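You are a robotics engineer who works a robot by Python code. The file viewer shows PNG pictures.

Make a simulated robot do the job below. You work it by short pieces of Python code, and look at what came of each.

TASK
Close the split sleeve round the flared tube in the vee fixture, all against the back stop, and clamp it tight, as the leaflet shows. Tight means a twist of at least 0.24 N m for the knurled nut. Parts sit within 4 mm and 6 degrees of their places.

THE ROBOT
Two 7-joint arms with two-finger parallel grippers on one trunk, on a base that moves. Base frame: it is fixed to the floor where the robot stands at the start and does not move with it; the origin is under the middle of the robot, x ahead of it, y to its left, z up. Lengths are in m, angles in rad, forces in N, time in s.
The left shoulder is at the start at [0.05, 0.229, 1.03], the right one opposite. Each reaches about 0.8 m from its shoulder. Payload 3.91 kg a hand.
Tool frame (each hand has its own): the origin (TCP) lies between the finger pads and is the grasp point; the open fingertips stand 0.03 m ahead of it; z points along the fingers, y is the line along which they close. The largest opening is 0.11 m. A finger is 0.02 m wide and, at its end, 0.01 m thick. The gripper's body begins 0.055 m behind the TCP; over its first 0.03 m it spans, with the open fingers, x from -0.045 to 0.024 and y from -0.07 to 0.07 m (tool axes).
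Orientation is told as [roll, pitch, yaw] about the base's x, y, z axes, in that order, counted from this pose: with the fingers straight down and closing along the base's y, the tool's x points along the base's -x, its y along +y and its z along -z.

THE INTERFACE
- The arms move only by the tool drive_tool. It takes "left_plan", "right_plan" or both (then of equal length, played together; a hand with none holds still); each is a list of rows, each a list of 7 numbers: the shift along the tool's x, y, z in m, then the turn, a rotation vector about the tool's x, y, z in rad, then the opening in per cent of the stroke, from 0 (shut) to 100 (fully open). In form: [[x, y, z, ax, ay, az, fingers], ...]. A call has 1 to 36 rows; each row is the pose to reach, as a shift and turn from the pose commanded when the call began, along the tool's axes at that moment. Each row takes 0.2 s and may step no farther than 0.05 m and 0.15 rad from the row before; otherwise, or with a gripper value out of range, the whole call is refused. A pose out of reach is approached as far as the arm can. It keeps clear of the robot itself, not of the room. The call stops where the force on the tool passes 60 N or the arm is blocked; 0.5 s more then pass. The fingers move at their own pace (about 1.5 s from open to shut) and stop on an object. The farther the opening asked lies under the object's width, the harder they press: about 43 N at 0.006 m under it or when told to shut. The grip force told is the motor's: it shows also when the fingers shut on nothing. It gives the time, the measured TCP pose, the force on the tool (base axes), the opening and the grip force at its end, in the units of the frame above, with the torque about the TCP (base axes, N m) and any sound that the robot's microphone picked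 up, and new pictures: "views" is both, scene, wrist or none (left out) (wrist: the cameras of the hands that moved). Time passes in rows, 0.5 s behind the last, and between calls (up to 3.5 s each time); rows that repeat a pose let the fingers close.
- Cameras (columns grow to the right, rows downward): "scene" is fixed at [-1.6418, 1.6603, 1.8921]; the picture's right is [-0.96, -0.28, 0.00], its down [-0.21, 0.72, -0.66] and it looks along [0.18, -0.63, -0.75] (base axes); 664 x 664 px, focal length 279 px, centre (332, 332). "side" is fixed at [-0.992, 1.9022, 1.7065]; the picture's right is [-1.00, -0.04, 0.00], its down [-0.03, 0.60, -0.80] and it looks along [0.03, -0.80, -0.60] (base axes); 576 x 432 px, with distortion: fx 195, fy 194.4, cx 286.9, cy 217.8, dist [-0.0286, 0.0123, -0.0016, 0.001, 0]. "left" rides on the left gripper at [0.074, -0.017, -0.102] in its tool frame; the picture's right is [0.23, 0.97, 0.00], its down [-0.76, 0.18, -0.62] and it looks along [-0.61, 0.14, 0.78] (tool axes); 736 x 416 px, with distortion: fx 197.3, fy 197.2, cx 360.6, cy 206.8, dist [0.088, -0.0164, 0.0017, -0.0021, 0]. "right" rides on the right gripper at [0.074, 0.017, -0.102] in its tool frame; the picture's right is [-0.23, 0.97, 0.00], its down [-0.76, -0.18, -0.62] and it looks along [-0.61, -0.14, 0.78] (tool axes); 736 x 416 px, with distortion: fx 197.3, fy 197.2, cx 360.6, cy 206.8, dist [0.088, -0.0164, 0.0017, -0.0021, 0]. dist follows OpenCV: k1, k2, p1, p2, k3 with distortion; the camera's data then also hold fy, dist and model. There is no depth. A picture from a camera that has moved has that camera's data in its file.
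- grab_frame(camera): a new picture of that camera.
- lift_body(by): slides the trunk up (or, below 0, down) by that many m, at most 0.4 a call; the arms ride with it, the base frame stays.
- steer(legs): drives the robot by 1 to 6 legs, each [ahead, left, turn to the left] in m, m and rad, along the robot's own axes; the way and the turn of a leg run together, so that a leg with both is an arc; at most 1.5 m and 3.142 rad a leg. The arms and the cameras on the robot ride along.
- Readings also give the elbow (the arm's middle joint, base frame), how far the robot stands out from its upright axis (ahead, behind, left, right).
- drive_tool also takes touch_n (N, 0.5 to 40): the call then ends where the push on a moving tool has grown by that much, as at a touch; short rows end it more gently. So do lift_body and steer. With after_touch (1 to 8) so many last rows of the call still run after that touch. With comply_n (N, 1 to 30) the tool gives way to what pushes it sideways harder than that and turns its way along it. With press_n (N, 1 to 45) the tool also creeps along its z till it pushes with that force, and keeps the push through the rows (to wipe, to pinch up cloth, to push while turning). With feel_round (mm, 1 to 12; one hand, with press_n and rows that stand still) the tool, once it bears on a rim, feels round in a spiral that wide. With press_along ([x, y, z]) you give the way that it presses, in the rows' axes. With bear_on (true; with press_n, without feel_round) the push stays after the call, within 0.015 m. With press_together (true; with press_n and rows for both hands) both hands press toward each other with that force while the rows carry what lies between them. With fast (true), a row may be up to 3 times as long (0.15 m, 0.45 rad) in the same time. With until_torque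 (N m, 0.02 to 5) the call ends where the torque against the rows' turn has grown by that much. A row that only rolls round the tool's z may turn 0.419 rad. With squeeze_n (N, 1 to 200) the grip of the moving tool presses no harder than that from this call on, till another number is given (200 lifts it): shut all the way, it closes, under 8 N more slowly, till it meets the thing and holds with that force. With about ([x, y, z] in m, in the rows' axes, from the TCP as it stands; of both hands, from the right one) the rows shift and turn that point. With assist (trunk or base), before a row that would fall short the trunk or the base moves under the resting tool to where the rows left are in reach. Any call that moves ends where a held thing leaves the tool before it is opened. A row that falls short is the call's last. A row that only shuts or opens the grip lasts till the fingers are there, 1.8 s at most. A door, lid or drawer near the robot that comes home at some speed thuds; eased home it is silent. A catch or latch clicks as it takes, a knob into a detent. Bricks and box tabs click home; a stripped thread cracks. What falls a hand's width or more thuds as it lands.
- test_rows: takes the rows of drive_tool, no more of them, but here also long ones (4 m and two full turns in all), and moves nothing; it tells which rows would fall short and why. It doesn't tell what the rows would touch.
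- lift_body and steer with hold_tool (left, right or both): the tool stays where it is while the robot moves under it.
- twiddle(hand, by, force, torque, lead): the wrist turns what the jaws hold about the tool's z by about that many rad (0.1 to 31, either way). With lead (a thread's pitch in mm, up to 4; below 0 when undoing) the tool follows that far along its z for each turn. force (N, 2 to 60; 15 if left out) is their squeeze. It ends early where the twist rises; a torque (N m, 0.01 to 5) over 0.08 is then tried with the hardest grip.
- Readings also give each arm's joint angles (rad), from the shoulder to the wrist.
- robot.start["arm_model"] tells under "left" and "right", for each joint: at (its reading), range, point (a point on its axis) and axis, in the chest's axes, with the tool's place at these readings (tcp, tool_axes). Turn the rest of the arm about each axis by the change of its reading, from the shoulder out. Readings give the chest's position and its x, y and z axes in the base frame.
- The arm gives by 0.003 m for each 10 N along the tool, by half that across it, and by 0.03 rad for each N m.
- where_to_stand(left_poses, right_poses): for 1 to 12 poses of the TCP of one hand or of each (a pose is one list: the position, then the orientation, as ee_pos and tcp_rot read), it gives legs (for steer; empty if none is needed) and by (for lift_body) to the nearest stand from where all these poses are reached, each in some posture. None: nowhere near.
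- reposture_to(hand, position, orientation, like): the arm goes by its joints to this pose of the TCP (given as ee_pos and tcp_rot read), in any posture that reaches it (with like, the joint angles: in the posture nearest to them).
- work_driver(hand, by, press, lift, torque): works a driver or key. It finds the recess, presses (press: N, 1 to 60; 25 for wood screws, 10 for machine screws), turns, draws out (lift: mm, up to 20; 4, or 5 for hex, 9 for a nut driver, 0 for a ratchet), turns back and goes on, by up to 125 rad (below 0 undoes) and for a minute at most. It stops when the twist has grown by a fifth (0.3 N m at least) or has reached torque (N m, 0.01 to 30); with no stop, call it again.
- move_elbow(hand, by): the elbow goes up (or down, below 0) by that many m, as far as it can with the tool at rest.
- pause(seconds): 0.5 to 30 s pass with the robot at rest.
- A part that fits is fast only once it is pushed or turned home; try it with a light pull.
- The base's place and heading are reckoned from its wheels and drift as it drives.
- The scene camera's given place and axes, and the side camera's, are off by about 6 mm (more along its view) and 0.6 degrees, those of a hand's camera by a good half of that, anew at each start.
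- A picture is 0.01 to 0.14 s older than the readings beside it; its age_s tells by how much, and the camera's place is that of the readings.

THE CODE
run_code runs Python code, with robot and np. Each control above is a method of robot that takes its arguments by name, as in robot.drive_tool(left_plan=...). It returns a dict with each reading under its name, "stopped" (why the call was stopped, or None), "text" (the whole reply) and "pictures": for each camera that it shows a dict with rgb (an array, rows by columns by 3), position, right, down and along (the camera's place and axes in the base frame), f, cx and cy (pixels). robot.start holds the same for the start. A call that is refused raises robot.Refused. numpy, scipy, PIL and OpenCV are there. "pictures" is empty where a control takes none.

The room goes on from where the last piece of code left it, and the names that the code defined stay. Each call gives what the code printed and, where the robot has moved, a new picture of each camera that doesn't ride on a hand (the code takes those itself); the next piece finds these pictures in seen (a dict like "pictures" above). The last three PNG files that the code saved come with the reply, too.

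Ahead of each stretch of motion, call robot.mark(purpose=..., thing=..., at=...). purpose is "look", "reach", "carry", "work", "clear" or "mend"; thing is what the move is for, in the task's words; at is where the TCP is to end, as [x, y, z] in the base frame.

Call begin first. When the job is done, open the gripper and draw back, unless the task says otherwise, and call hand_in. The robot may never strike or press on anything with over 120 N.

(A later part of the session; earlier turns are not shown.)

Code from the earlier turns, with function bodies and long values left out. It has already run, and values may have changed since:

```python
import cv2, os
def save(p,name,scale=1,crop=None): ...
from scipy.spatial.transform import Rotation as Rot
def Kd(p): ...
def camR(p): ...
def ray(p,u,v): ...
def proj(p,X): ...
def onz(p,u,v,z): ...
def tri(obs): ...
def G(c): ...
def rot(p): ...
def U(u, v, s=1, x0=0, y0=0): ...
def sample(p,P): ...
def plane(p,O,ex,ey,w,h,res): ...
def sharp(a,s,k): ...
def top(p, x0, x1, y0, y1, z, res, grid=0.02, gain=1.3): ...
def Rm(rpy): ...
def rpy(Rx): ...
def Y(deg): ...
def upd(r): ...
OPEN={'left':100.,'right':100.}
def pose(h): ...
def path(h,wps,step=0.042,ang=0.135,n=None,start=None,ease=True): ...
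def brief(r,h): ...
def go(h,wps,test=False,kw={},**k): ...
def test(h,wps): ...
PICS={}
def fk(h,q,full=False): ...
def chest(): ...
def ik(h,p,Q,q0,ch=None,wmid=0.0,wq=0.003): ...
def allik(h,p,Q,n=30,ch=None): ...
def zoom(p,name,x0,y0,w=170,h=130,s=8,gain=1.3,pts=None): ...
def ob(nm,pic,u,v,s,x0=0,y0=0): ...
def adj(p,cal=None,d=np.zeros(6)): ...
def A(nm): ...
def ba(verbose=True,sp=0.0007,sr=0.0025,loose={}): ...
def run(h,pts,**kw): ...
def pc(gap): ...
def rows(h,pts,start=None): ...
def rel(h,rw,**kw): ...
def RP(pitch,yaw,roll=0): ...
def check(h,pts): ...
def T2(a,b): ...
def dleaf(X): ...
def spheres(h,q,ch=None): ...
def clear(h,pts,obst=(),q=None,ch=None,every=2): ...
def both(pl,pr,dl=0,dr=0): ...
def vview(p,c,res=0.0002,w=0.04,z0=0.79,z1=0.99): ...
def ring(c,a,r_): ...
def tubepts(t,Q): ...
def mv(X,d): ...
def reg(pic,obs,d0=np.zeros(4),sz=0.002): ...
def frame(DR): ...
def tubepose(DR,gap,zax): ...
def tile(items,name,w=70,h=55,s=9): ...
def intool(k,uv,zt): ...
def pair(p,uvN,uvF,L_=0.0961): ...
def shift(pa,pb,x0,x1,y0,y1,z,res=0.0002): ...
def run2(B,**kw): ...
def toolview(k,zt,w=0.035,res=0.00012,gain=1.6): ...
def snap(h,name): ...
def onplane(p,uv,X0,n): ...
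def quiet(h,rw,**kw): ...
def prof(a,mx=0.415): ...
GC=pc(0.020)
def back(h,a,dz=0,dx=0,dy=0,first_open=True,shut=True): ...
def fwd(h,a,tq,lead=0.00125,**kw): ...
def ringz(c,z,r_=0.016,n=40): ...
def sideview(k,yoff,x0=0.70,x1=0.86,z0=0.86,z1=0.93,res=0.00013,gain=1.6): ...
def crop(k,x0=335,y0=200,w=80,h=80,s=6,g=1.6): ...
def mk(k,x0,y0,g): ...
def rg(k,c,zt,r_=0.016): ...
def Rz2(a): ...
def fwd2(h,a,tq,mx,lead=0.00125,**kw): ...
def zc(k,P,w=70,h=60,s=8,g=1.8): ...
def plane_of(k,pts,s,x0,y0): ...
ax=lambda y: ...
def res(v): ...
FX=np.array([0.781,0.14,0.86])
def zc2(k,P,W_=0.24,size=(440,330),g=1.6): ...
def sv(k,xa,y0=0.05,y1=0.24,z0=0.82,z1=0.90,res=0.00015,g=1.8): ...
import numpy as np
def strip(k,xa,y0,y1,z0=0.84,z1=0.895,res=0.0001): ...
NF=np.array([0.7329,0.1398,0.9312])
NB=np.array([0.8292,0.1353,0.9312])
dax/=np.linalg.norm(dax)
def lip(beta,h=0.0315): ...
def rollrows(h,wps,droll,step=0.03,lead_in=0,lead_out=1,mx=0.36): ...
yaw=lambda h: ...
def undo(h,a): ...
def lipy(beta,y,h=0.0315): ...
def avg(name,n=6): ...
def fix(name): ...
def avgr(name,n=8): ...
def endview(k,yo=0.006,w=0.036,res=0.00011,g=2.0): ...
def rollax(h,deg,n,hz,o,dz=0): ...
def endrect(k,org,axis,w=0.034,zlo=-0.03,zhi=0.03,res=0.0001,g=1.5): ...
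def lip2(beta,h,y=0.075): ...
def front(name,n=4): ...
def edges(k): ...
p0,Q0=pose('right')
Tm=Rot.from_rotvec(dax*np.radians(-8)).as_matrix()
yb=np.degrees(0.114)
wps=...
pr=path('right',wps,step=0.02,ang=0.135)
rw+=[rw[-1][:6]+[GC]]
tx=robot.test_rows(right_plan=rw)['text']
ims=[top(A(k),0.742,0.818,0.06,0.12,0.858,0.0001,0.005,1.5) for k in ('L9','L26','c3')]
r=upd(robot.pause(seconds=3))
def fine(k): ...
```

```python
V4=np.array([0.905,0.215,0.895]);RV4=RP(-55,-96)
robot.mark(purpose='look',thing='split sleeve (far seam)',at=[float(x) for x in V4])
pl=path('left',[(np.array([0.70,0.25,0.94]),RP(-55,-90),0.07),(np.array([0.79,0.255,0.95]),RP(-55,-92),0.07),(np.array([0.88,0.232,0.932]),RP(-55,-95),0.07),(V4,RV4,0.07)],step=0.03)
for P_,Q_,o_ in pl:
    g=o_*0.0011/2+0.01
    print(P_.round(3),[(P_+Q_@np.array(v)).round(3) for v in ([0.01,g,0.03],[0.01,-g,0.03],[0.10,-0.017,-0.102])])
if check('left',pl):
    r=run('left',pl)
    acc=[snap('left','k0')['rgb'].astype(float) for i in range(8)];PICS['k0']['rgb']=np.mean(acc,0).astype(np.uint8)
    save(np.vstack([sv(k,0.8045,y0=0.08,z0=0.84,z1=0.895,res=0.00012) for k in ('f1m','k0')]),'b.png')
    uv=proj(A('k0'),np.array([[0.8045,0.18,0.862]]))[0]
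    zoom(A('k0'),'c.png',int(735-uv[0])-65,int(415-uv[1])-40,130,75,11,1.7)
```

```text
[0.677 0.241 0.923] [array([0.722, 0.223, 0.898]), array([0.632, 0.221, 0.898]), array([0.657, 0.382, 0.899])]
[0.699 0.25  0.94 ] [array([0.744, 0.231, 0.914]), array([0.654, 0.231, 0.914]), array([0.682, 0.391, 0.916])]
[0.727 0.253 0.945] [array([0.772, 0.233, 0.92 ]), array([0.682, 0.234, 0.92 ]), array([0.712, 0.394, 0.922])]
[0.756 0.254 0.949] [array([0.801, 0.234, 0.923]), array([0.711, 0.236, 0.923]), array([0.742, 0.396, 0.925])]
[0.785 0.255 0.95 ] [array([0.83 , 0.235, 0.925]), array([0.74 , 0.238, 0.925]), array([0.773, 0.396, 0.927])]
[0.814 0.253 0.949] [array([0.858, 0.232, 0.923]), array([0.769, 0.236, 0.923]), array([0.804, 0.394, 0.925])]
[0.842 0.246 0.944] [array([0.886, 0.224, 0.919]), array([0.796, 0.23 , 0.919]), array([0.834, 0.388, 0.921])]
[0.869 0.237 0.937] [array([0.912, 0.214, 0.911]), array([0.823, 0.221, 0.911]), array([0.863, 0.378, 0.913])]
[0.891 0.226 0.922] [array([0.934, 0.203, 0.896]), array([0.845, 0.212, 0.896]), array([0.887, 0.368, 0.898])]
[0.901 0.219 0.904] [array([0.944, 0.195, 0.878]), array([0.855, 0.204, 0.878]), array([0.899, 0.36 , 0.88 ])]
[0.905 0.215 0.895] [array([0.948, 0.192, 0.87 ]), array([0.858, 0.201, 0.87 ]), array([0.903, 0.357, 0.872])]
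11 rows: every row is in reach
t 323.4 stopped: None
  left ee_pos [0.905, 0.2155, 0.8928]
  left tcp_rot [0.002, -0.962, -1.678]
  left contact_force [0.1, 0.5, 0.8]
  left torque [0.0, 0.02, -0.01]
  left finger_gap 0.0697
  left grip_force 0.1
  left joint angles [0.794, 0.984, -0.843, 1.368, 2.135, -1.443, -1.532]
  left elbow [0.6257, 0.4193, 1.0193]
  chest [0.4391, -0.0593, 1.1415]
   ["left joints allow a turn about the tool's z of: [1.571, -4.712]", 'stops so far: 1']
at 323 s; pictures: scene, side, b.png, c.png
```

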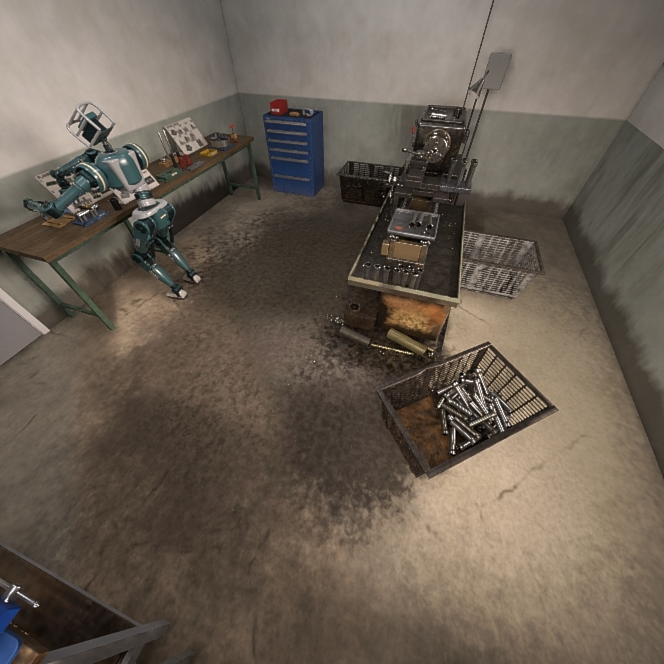

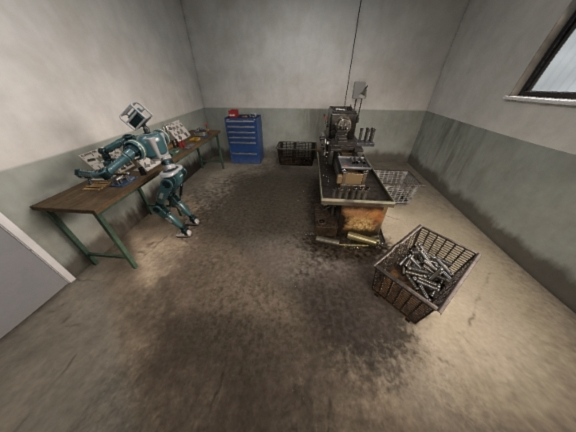

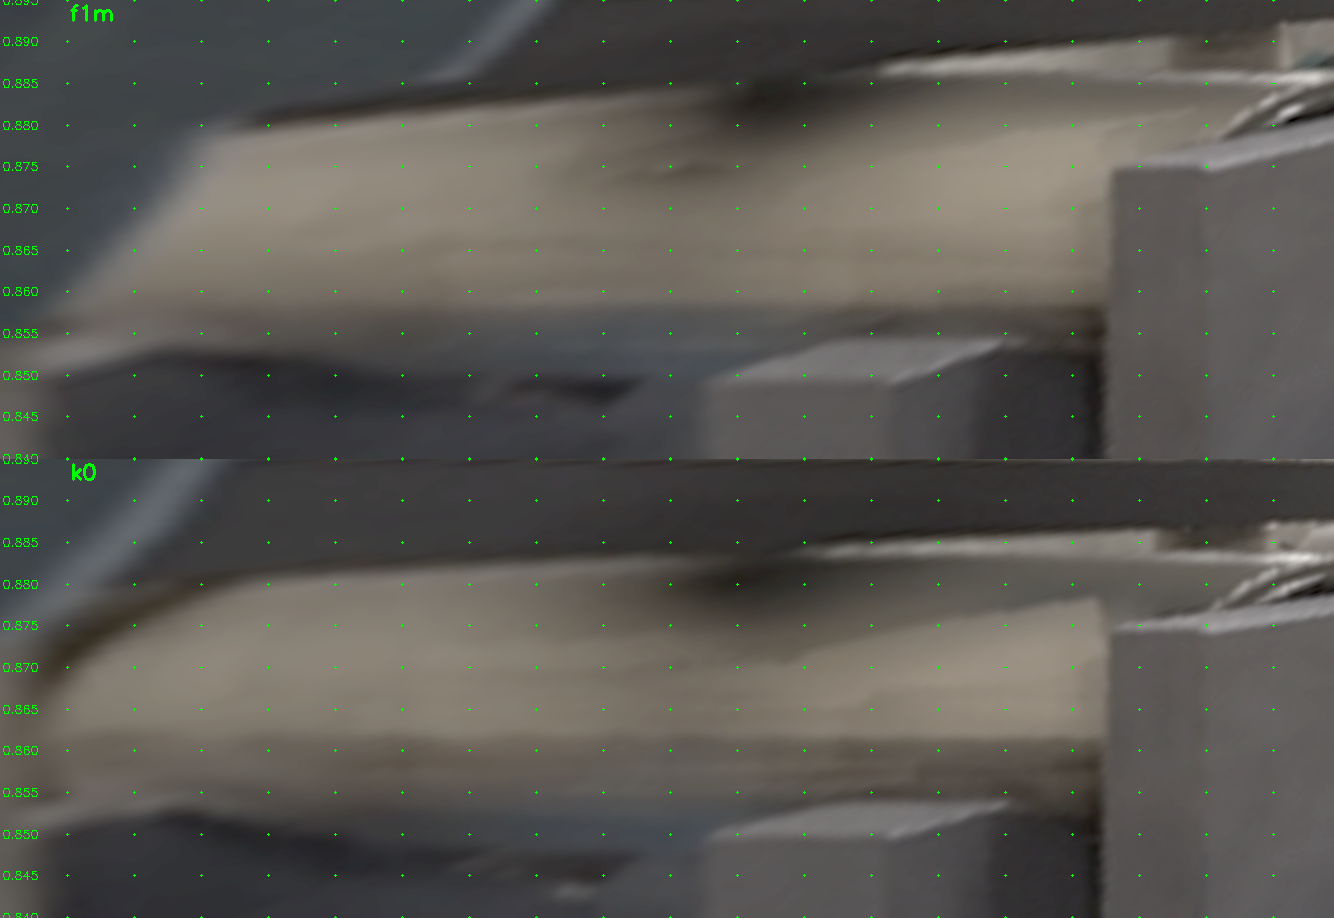

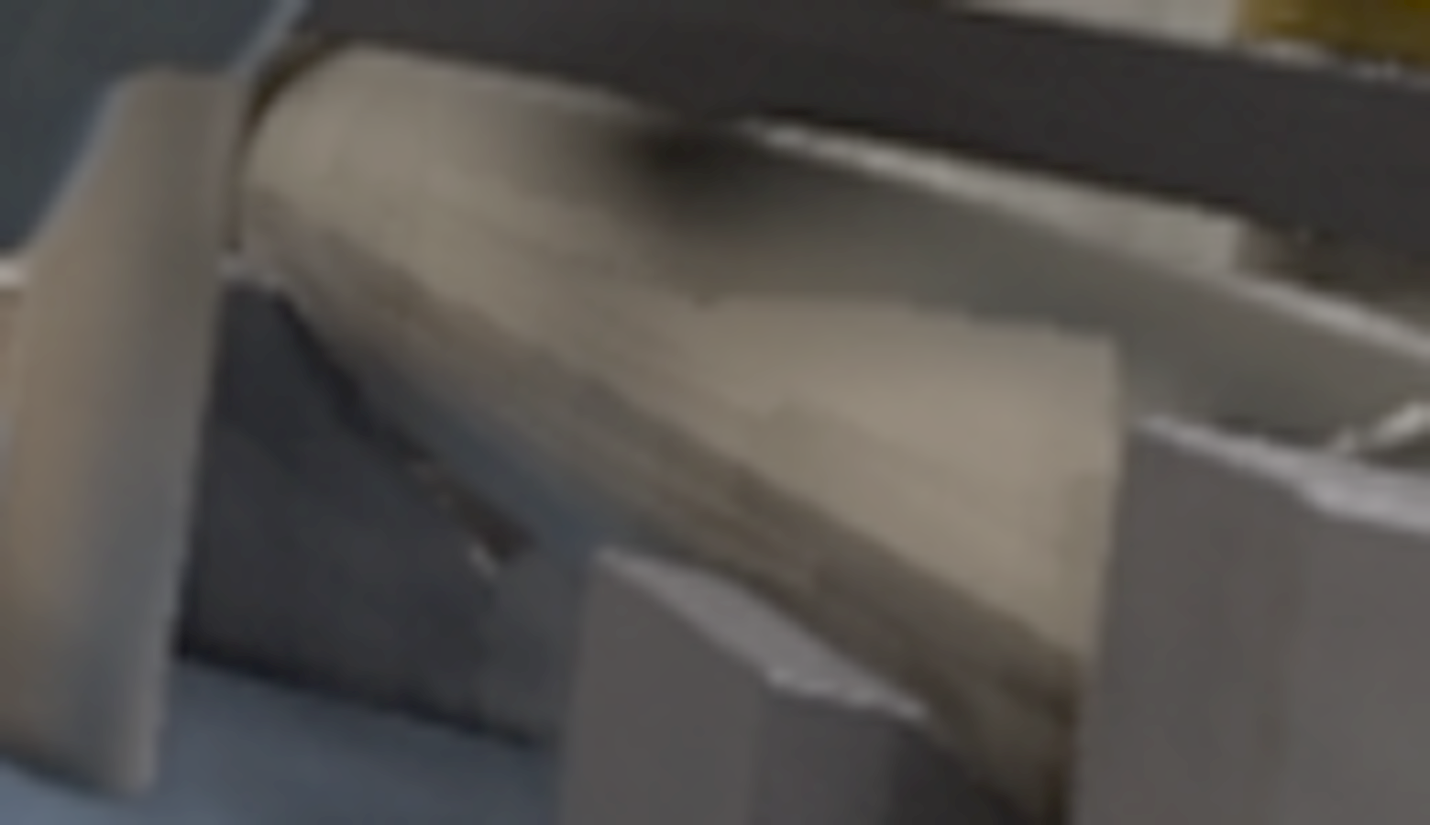

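```python
cols=[]
for k,xa,segs,off in (('k0',0.8045,((0.10,0.125),(0.125,0.15),(0.15,0.175),(0.175,0.205)),0),('f1m',0.8045,((0.14,0.175),),0),('j2',0.763,((0.12,0.15),(0.16,0.205)),0)):
    for y0,y1 in segs:
        a=strip(k,xa,y0,y1,z0=0.845,z1=0.875).mean(1)
        cols.append(np.repeat(a[:,None,:],180,1));g=a.mean(1)
        if k=='k0': print(y0,[(round(0.875-v*0.0001,4),round(float(g[v]),1),round(float(a[v,0]-a[v,2]),1)) for v in range(110,230,4)])
im=np.hstack(cols);im=np.clip(255*((im-15)/75),0,255).astype(np.uint8);im=cv2.resize(im,None,fx=1.1,fy=2.6)
for z in np.arange(0.846,0.875,0.002): cv2.putText(im,'%.3f'%z,(2,int((0.875-z)/0.0001*2.6)+4),0,0.4,(0,255,0),1)
save(im,'a.png');print(A('k0')['position'],A('j2')['position'])
save(np.vstack([sv('k0',0.8045,y0=0.10,z0=0.843,z1=0.893,res=0.0001,g=2.2),sv('j2',0.763,y0=0.10,z0=0.843,z1=0.893,res=0.0001,g=2.2)]),'b.png')
```

```text
0.1 [(0.864, 67.3, 18.9), (0.8636, 66.2, 18.4), (0.8632, 64.8, 17.9), (0.8628, 63.1, 17.4), (0.8624, 60.4, 16.7), (0.862, 57.2, 15.9), (0.8616, 53.7, 15.2), (0.8612, 50.7, 14.6), (0.8608, 48.7, 14.0), (0.8604, 47.5, 13.3), (0.86, 46.6, 12.7), (0.8596, 45.8, 12.3), (0.8592, 45.0, 12.0), (0.8588, 44.2, 11.8), (0.8584, 43.5, 11.4), (0.858, 43.0, 11.0), (0.8576, 42.5, 10.6), (0.8572, 41.5, 10.2), (0.8568, 40.1, 10.0), (0.8564, 38.3, 9.7), (0.856, 36.5, 9.4), (0.8556, 35.2, 8.6), (0.8552, 34.4, 8.0), (0.8548, 33.8, 7.4), (0.8544, 33.0, 6.7), (0.854, 31.7, 6.1), (0.8536, 29.6, 5.2), (0.8532, 26.9, 4.3), (0.8528, 24.1, 3.5), (0.8524, 21.3, 2.4)]
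0.125 [(0.864, 69.4, 20.9), (0.8636, 69.1, 20.5), (0.8632, 68.7, 19.9), (0.8628, 67.6, 19.3), (0.8624, 64.7, 18.6), (0.862, 60.2, 18.0), (0.8616, 55.0, 17.3), (0.8612, 50.8, 16.7), (0.8608, 47.9, 15.9), (0.8604, 46.0, 15.2), (0.86, 44.3, 14.6), (0.8596, 42.5, 14.1), (0.8592, 40.8, 13.6), (0.8588, 39.6, 13.2), (0.8584, 39.2, 12.5), (0.858, 39.5, 11.9), (0.8576, 40.1, 11.1), (0.8572, 40.2, 10.5), (0.8568, 39.4, 10.0), (0.8564, 38.2, 9.2), (0.856, 37.1, 8.4), (0.8556, 36.3, 7.2), (0.8552, 35.3, 6.2), (0.8548, 34.1, 5.2), (0.8544, 32.9, 4.2), (0.854, 31.7, 3.3), (0.8536, 30.5, 2.1), (0.8532, 29.1, 1.0), (0.8528, 27.5, -0.0), (0.8524, 25.9, -1.1)]
0.15 [(0.864, 57.1, 17.7), (0.8636, 57.5, 17.3), (0.8632, 58.1, 16.8), (0.8628, 58.0, 16.2), (0.8624, 56.5, 15.5), (0.862, 53.0, 14.5), (0.8616, 48.5, 13.4), (0.8612, 44.6, 12.2), (0.8608, 42.5, 11.4), (0.8604, 41.6, 10.8), (0.86, 41.2, 10.4), (0.8596, 40.8, 10.1), (0.8592, 40.8, 10.0), (0.8588, 41.6, 9.9), (0.8584, 43.0, 9.8), (0.858, 43.7, 9.8), (0.8576, 43.1, 9.7), (0.8572, 41.6, 9.1), (0.8568, 40.3, 8.5), (0.8564, 39.8, 7.9), (0.856, 40.1, 7.3), (0.8556, 40.2, 6.6), (0.8552, 39.2, 5.7), (0.8548, 37.2, 4.6), (0.8544, 35.0, 3.3), (0.854, 33.4, 2.2), (0.8536, 32.5, 0.9), (0.8532, 32.1, -0.1), (0.8528, 32.2, -1.3), (0.8524, 32.8, -2.1)]
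0.175 [(0.864, 74.2, 23.1), (0.8636, 73.9, 22.9), (0.8632, 73.8, 22.5), (0.8628, 73.5, 21.8), (0.8624, 72.0, 20.8), (0.862, 66.6, 19.2), (0.8616, 57.3, 17.6), (0.8612, 48.1, 16.0), (0.8608, 42.6, 14.4), (0.8604, 40.1, 13.1), (0.86, 38.4, 12.2), (0.8596, 37.0, 11.6), (0.8592, 36.5, 11.6), (0.8588, 36.7, 11.4), (0.8584, 36.3, 11.0), (0.858, 34.3, 10.7), (0.8576, 32.2, 10.4), (0.8572, 31.5, 10.3), (0.8568, 32.0, 10.0), (0.8564, 32.0, 9.7), (0.856, 30.9, 9.2), (0.8556, 29.0, 8.5), (0.8552, 27.1, 7.8), (0.8548, 26.2, 7.1), (0.8544, 28.1, 6.1), (0.854, 34.2, 5.1), (0.8536, 42.7, 4.3), (0.8532, 49.3, 3.5), (0.8528, 51.8, 2.9), (0.8524, 51.3, 2.5)]
[0.9036 0.3417 0.8936] [0.6469 0.3611 0.9093]
at 323 s; pictures: a.png, b.png
```

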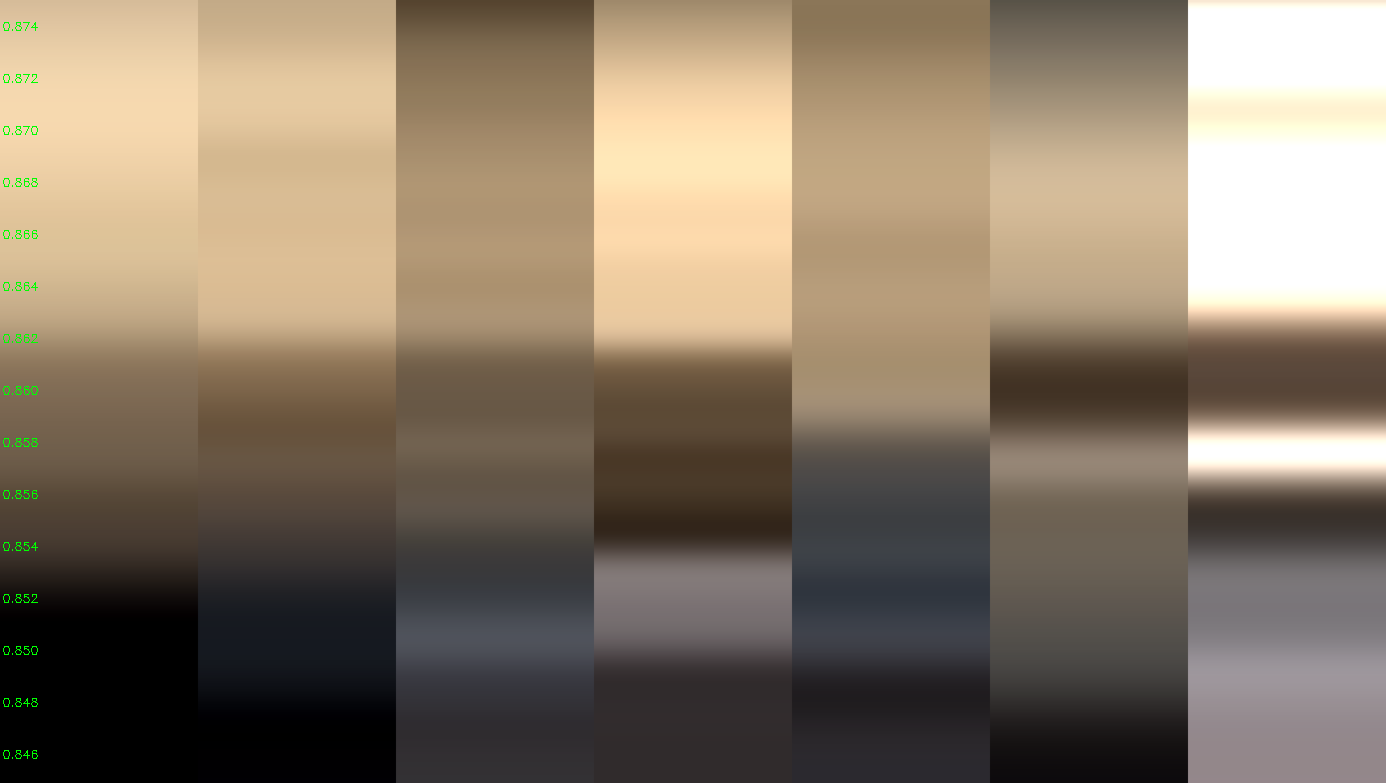

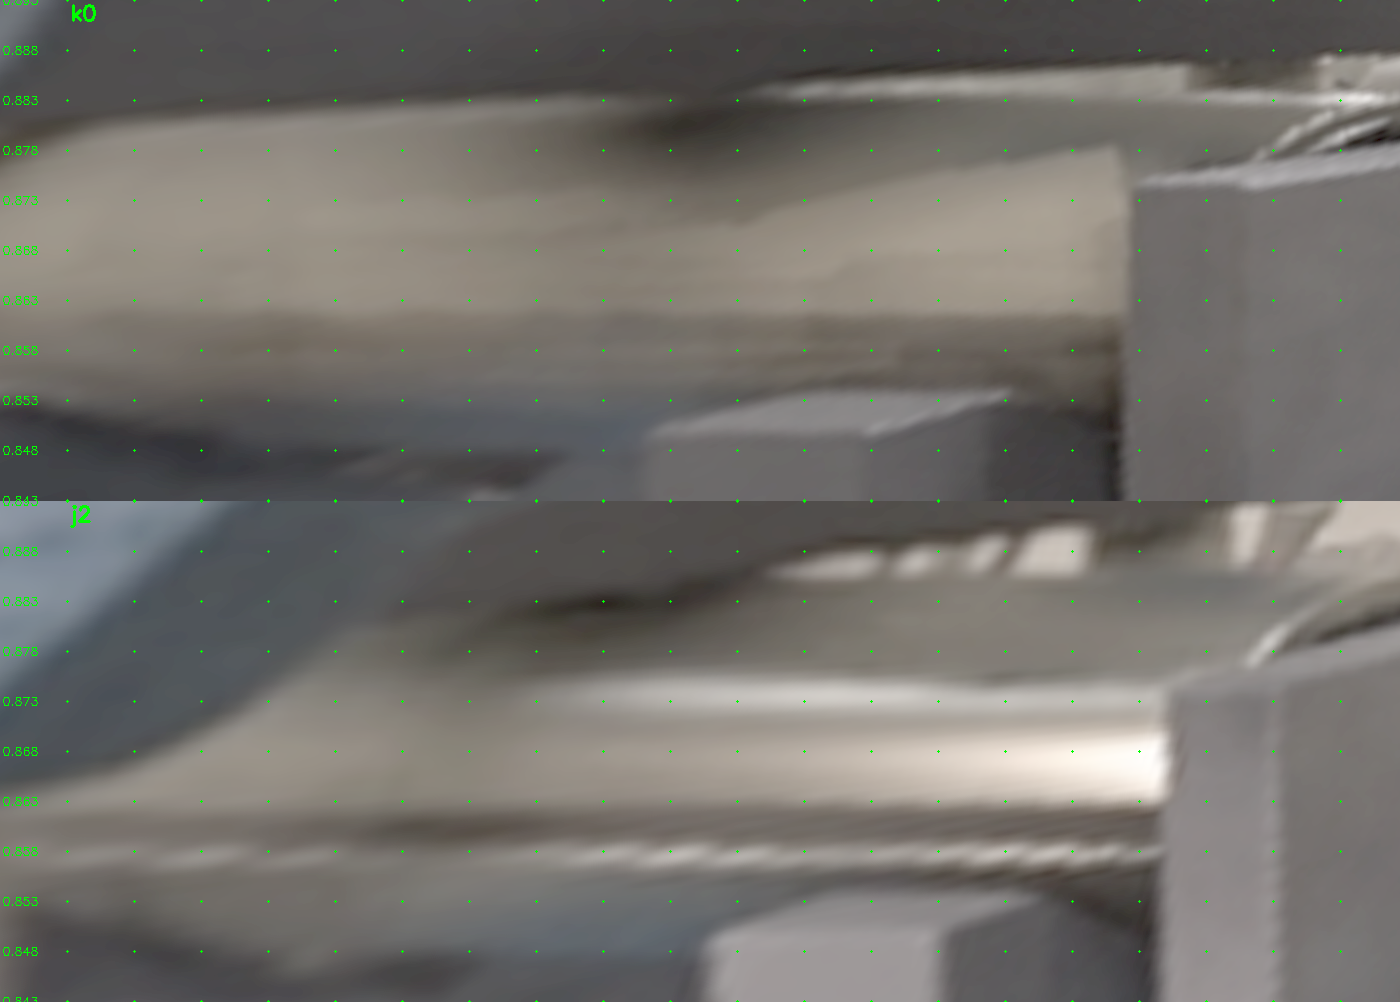

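```python
robot.mark(purpose='work',thing='knurled nut (back stud)',at=[float(x) for x in NB])
def retight(h,a):
    steps=[0.24]+[0.4]*int((a-0.24-0.62)/0.4)
    rest=a-sum(steps)-0.62
    steps+=([rest] if rest>0.12 else [])+[0.26,0.15,0.09,0.07,0.05]
    c=np.cumsum(steps);c=c*a/c[-1]
    print(np.diff(np.r_[0,c]).round(2))
    return quiet(h,[[0,0,0.0008*x/a*0.8,0,0,x,GC] for x in c],until_torque=0.6)
y0=yaw('right')
r=retight('right',4.12)
print((y0-yaw('right'))%(2*np.pi))
```

```text
[0.24 0.41 0.41 0.41 0.41 0.41 0.41 0.41 0.41 0.26 0.15 0.09 0.07 0.05]
t 326.8 | None | p [0.8282, 0.1344, 0.9308] rot [-0.002, 0.007, 2.29] F [2.7, -0.9, 0.7] T [-0.06, -0.03, 0.32] gap 0.0303 41.7 j7 2.262 elb 1.1981
     ["right joints allow a turn about the tool's z of: [0.698, -5.236]", 'stops so far: 1']
4.109185307179587
at 327 s; pictures: scene, side
```

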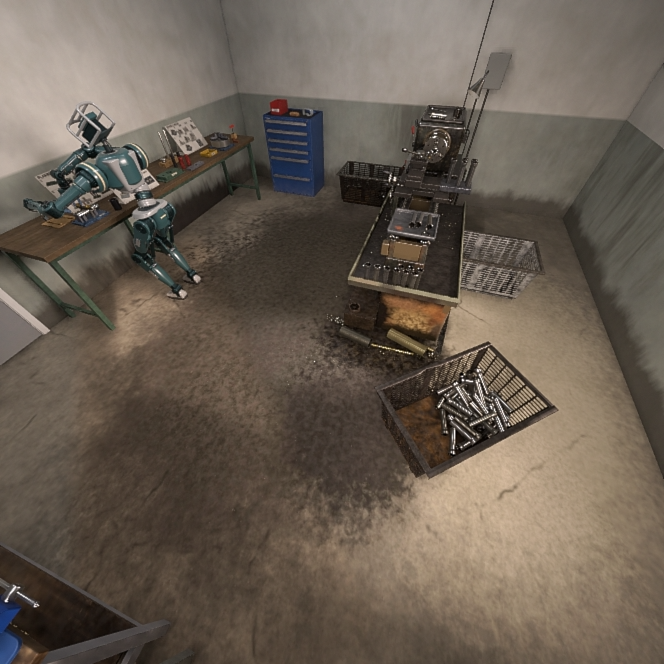

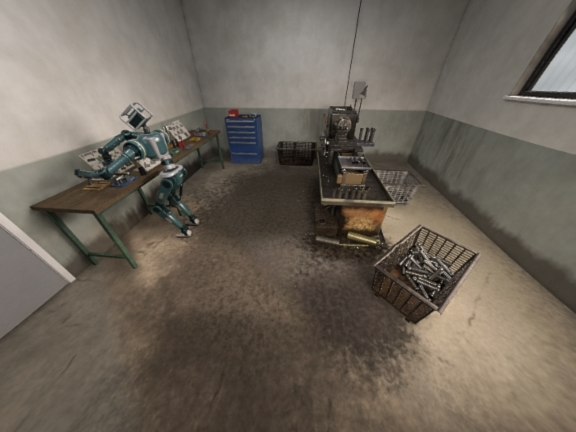

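```python
r=quiet('right',[[0,0,0,0,0,a,GC] for a in (0.035,0.065)],until_torque=0.3)
Tb=r['right_torque'][2]
if r['stopped'] is None and Tb>0.31:
    robot.mark(purpose='reach',thing='knurled nut (front stud)',at=[float(x) for x in NF])
    p0,Q0=pose('right');OPEN['right']=pc(0.046)
    NF2=NF+[0.0002,0.0001,0.0005]
    dr=-((0.324+2*np.pi)-yaw('right'))
    rw,pts=rollrows('right',[(p0+[-0.001,0,0.023],0.05),(np.array([0.78,0.138,0.961]),0.052),(NF2+[0.002,0,0.023],0.052),(NF2,0.048)],dr,step=0.02,lead_out=1,mx=0.38)
    rw=[[0,0,0,0,0,0,pc(0.046)]]+rw+[rw[-1][:6]+[GC]]
    tx=robot.test_rows(right_plan=rw)['text'];print(tx)
    if tx.startswith('every'):
        r=quiet('right',rw,fast=True)
        q=snap('right','k1r');zoom(A('k1r'),'c.png',325,185,100,100,8,1.8,pts=rg('k1r',[0.0,0],0.018))
        ok=r['stopped'] is None and 0.029<r['right_finger_gap']<0.0325 and np.linalg.norm(r['right_contact_force'])<9
        if ok:
            robot.mark(purpose='work',thing='knurled nut (front stud)',at=[float(x) for x in NF])
            y0=yaw('right');r=retight('right',4.2);print((y0-yaw('right'))%(2*np.pi))
acc=[snap('left','tmp')['rgb'].astype(float) for i in range(6)];PICS['k2']=dict(PICS['k0']);PICS['k2']['rgb']=np.mean(acc,0).astype(np.uint8)
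save(np.vstack([sv(k,0.8045,y0=0.10,z0=0.843,z1=0.918,res=0.00011,g=2.2) for k in ('k0','k2')]),'b.png')
```

```text
t 327.4 | None | p [0.8283, 0.1343, 0.9308] rot [-0.003, 0.003, 2.226] F [4.1, 0.1, -0.3] T [-0.12, -0.03, 0.38] gap 0.0303 41.7 j7 2.323 elb 1.1977
     ["right joints allow a turn about the tool's z of: [0.698, -5.236]", 'stops so far: 1']
every row is in reach
t 331.1 | None | p [0.733, 0.1389, 0.9315] rot [-0.003, -0.002, 0.315] F [0.5, -5.9, 1.1] T [-0.09, 0.02, 0.03] gap 0.0304 43.0 j7 -1.689 elb 1.1568
     ["right joints allow a turn about the tool's z of: [4.712, -1.222]", 'stops so far: 1']
[0.24 0.4  0.4  0.4  0.4  0.4  0.4  0.4  0.4  0.14 0.26 0.15 0.09 0.07
 0.05]
t 335.1 | None | p [0.7327, 0.1401, 0.9311] rot [0.003, 0.004, 2.421] F [0.2, -5.5, 2.2] T [-0.16, -0.07, 0.37] gap 0.0301 42.7 j7 2.449 elb 1.2122
     ["right joints allow a turn about the tool's z of: [0.524, -5.411]", 'stops so far: 1']
4.177185307179586
at 335 s; pictures: scene, side, c.png, b.png
```

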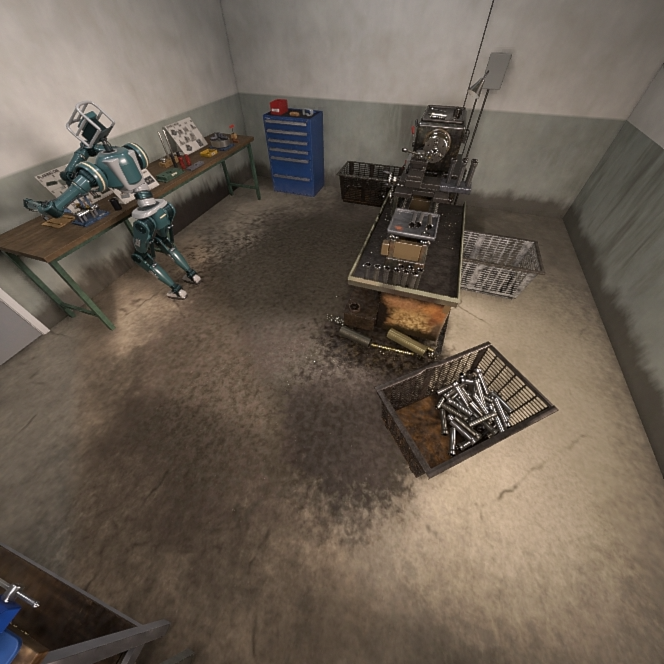

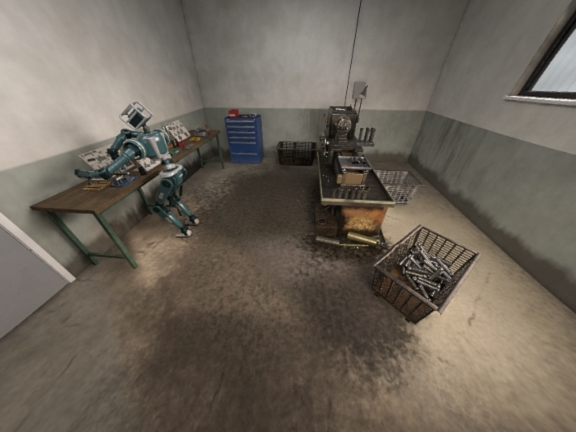

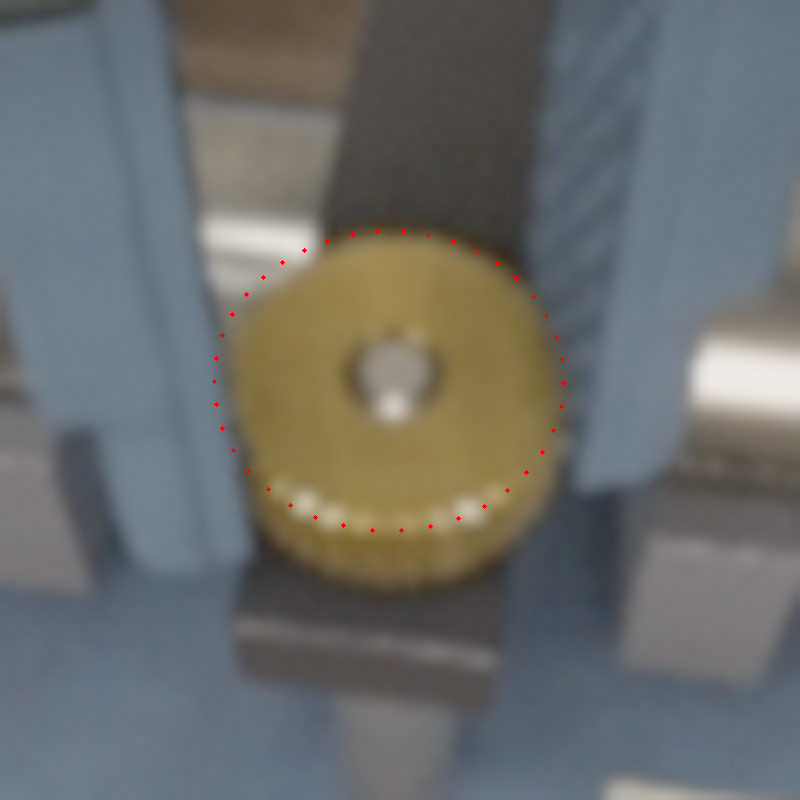

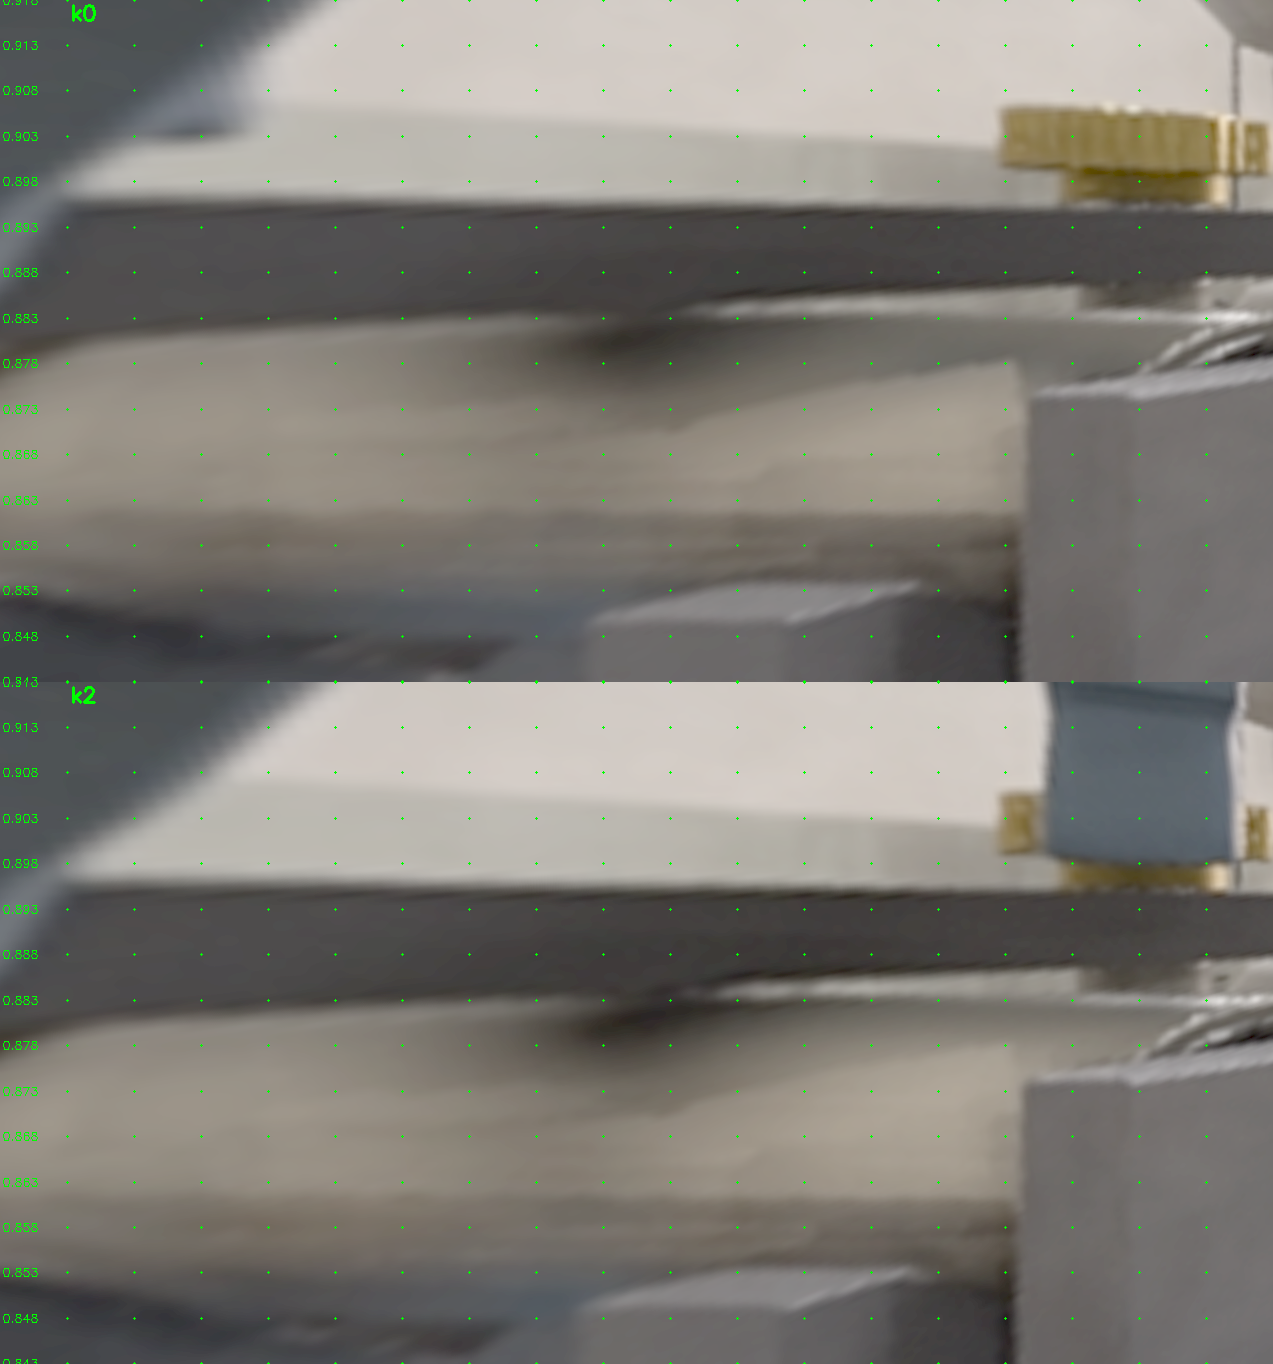

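```python
p0,Q0=pose('right');OPEN['right']=pc(0.05)
RE=np.array([0.75,-0.03,1.08]);LE=np.array([0.80,0.37,1.04])
robot.mark(purpose='clear',thing='knurled nut (front stud)',at=[float(x) for x in RE])
pr=path('right',[(p0+[0,0,0.026],Q0,0.056),(np.array([0.738,0.10,1.02]),Q0,0.07),(RE,Q0,0.085)],step=0.032)
pl=path('left',[(np.array([0.895,0.245,0.945]),RP(-52,-95),0.075),(LE,RP(-35,-92),0.085)],step=0.03)
Bp=both(pl,pr)
Bp['right_plan']=[[0,0,0,0,0,0,pc(0.046)],[0,0,-0.008,0,0,0,pc(0.05)]]+Bp['right_plan']
Bp['left_plan']=[[0,0,0,0,0,0,OPEN['left']]]*2+Bp['left_plan']
clear('right',pr,every=1)
tx=robot.test_rows(**Bp)['text'];print(tx)
if tx.startswith('every'):
    r=run2(Bp)
    p=snap('left','z0');avgr('z0r',4);q=PICS['z0r']
    save(np.vstack([cv2.resize(np.clip(255*(rot(k)/255.)**(1/1.4),0,255).astype(np.uint8),None,fx=1.7,fy=1.7,interpolation=cv2.INTER_CUBIC) for k in (p,q)]),'a.png')
    save(np.hstack([zc2('z0',FX+[0,0,0.02],0.24,(800,600)),zc2('z0r',FX,0.26,(800,600))]),'b.png')
```

```text
right end q [ 2.07  0.2  -1.62  1.9  -1.09  1.47  2.39] err 0.0 elbow [ 0.762 -0.329  1.292] {'leaf': (0.127, 'up', 0)}
every row is in reach
t 338.8 stopped: None
  left ee_pos [0.8012, 0.3708, 1.04]
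  left tcp_rot [-0.004, -0.611, -1.608]
  left contact_force [-1.1, 0.4, 0.3]
  left torque [-0.01, 0.0, -0.01]
  left finger_gap 0.0874
  left grip_force 0.0
  left joint angles [0.876, 1.546, -0.698, 1.634, 2.183, -1.7, -1.438]
  left elbow [0.511, 0.4818, 1.1425]
  chest [0.4394, -0.0593, 1.1447]
   ["left joints allow a turn about the tool's z of: [1.571, -4.363]", "right joints allow a turn about the tool's z of: [1.396, -5.585]", 'stops so far: 1']
t 338.8 stopped: None
  right ee_pos [0.7455, -0.0288, 1.0802]
  right tcp_rot [-0.005, 0.002, 2.401]
  right contact_force [-0.3, -0.2, 0.3]
  right torque [0.0, 0.02, 0.0]
  right finger_gap 0.084
  right grip_force 0.0
  right joint angles [2.084, 0.206, -1.625, 1.918, -1.082, 1.456, 2.417]
  right elbow [0.7589, -0.3328, 1.296]
  chest [0.4394, -0.0593, 1.1447]
   ["left joints allow a turn about the tool's z of: [1.571, -4.363]", "right joints allow a turn about the tool's z of: [1.396, -5.585]", 'stops so far: 1']
at 339 s; pictures: scene, side, a.png, b.png
```

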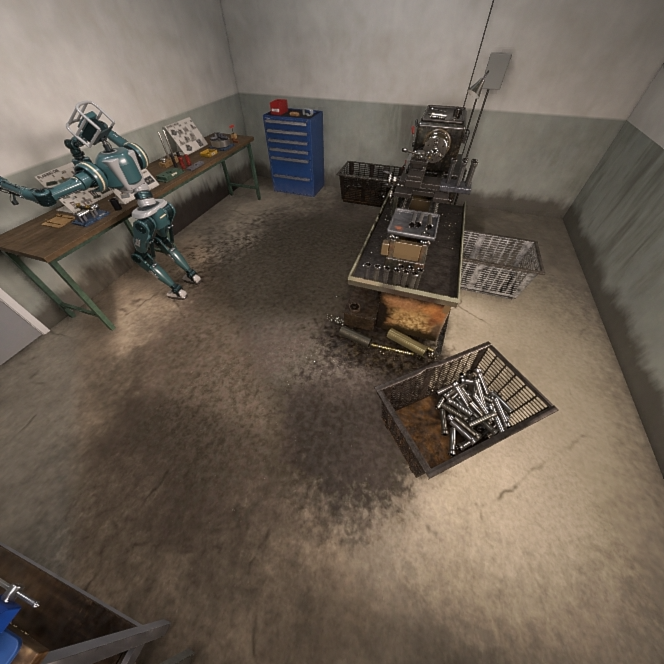

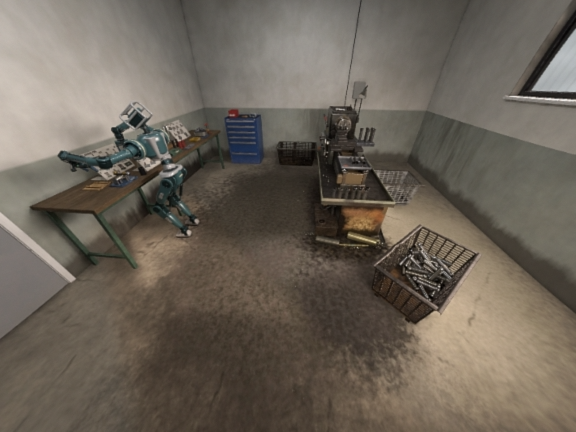

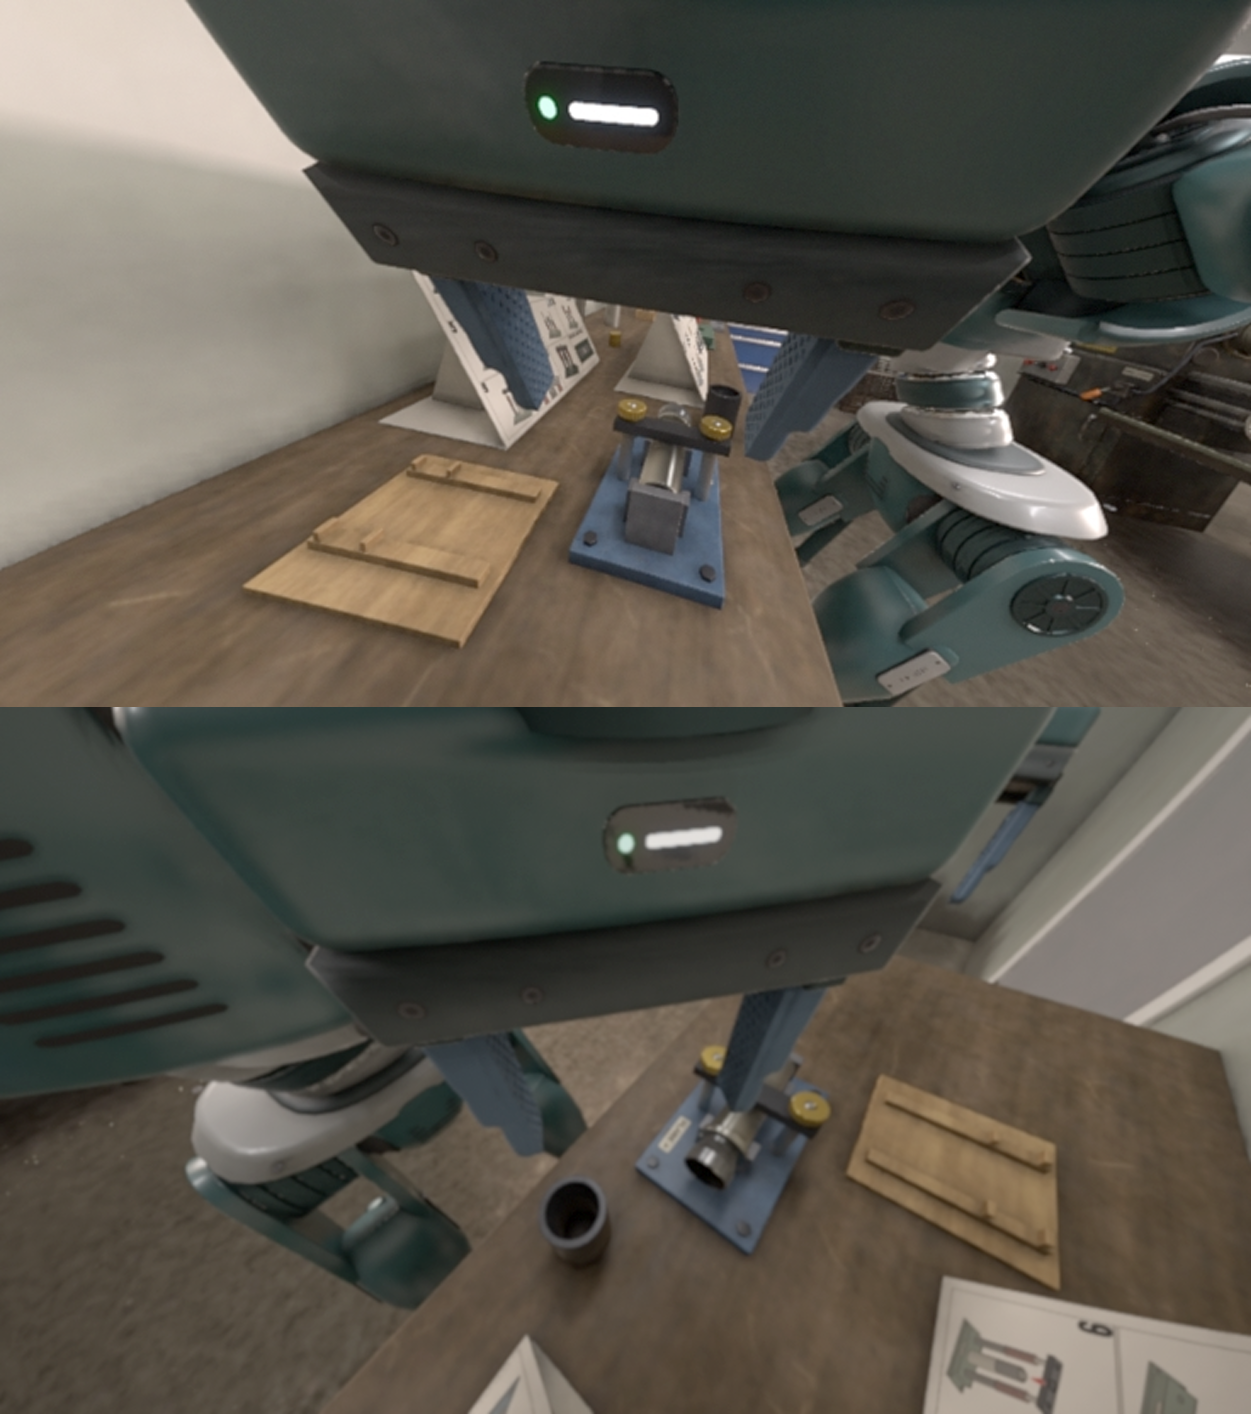

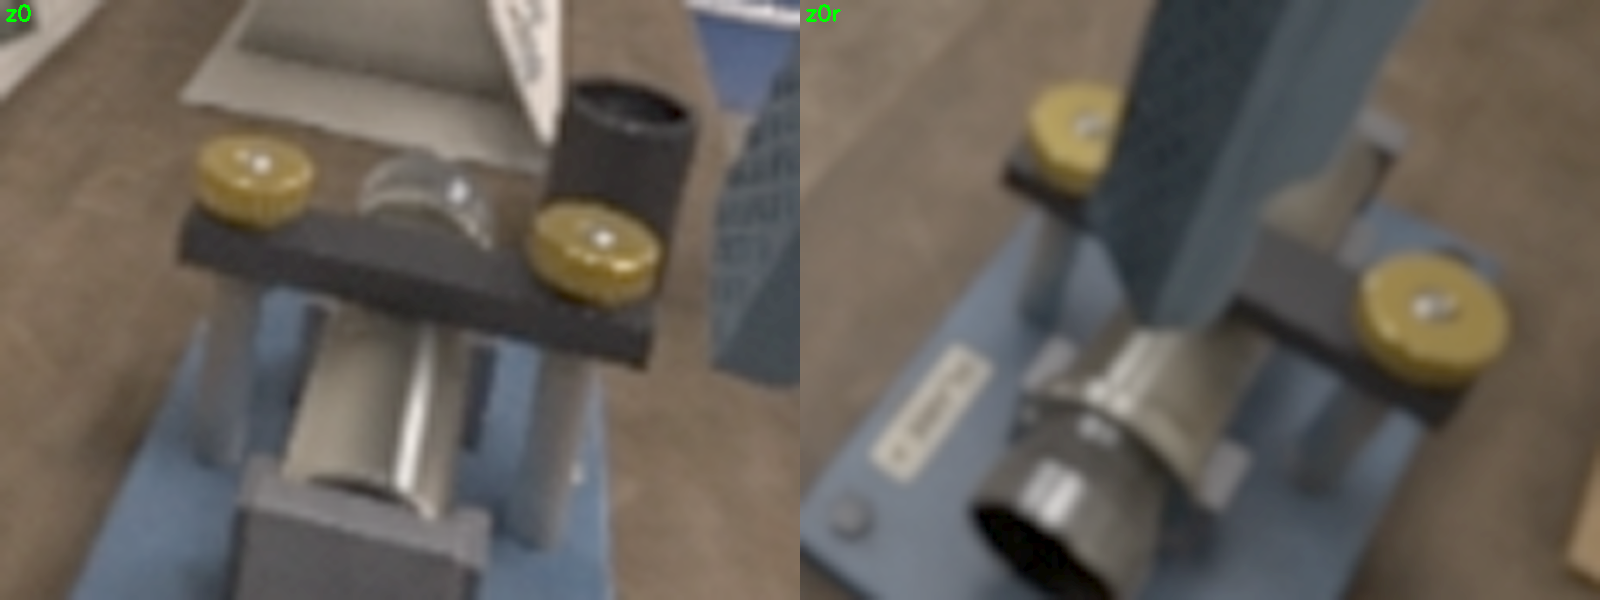

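Request:
hand_in()

```text
Handed in.
```

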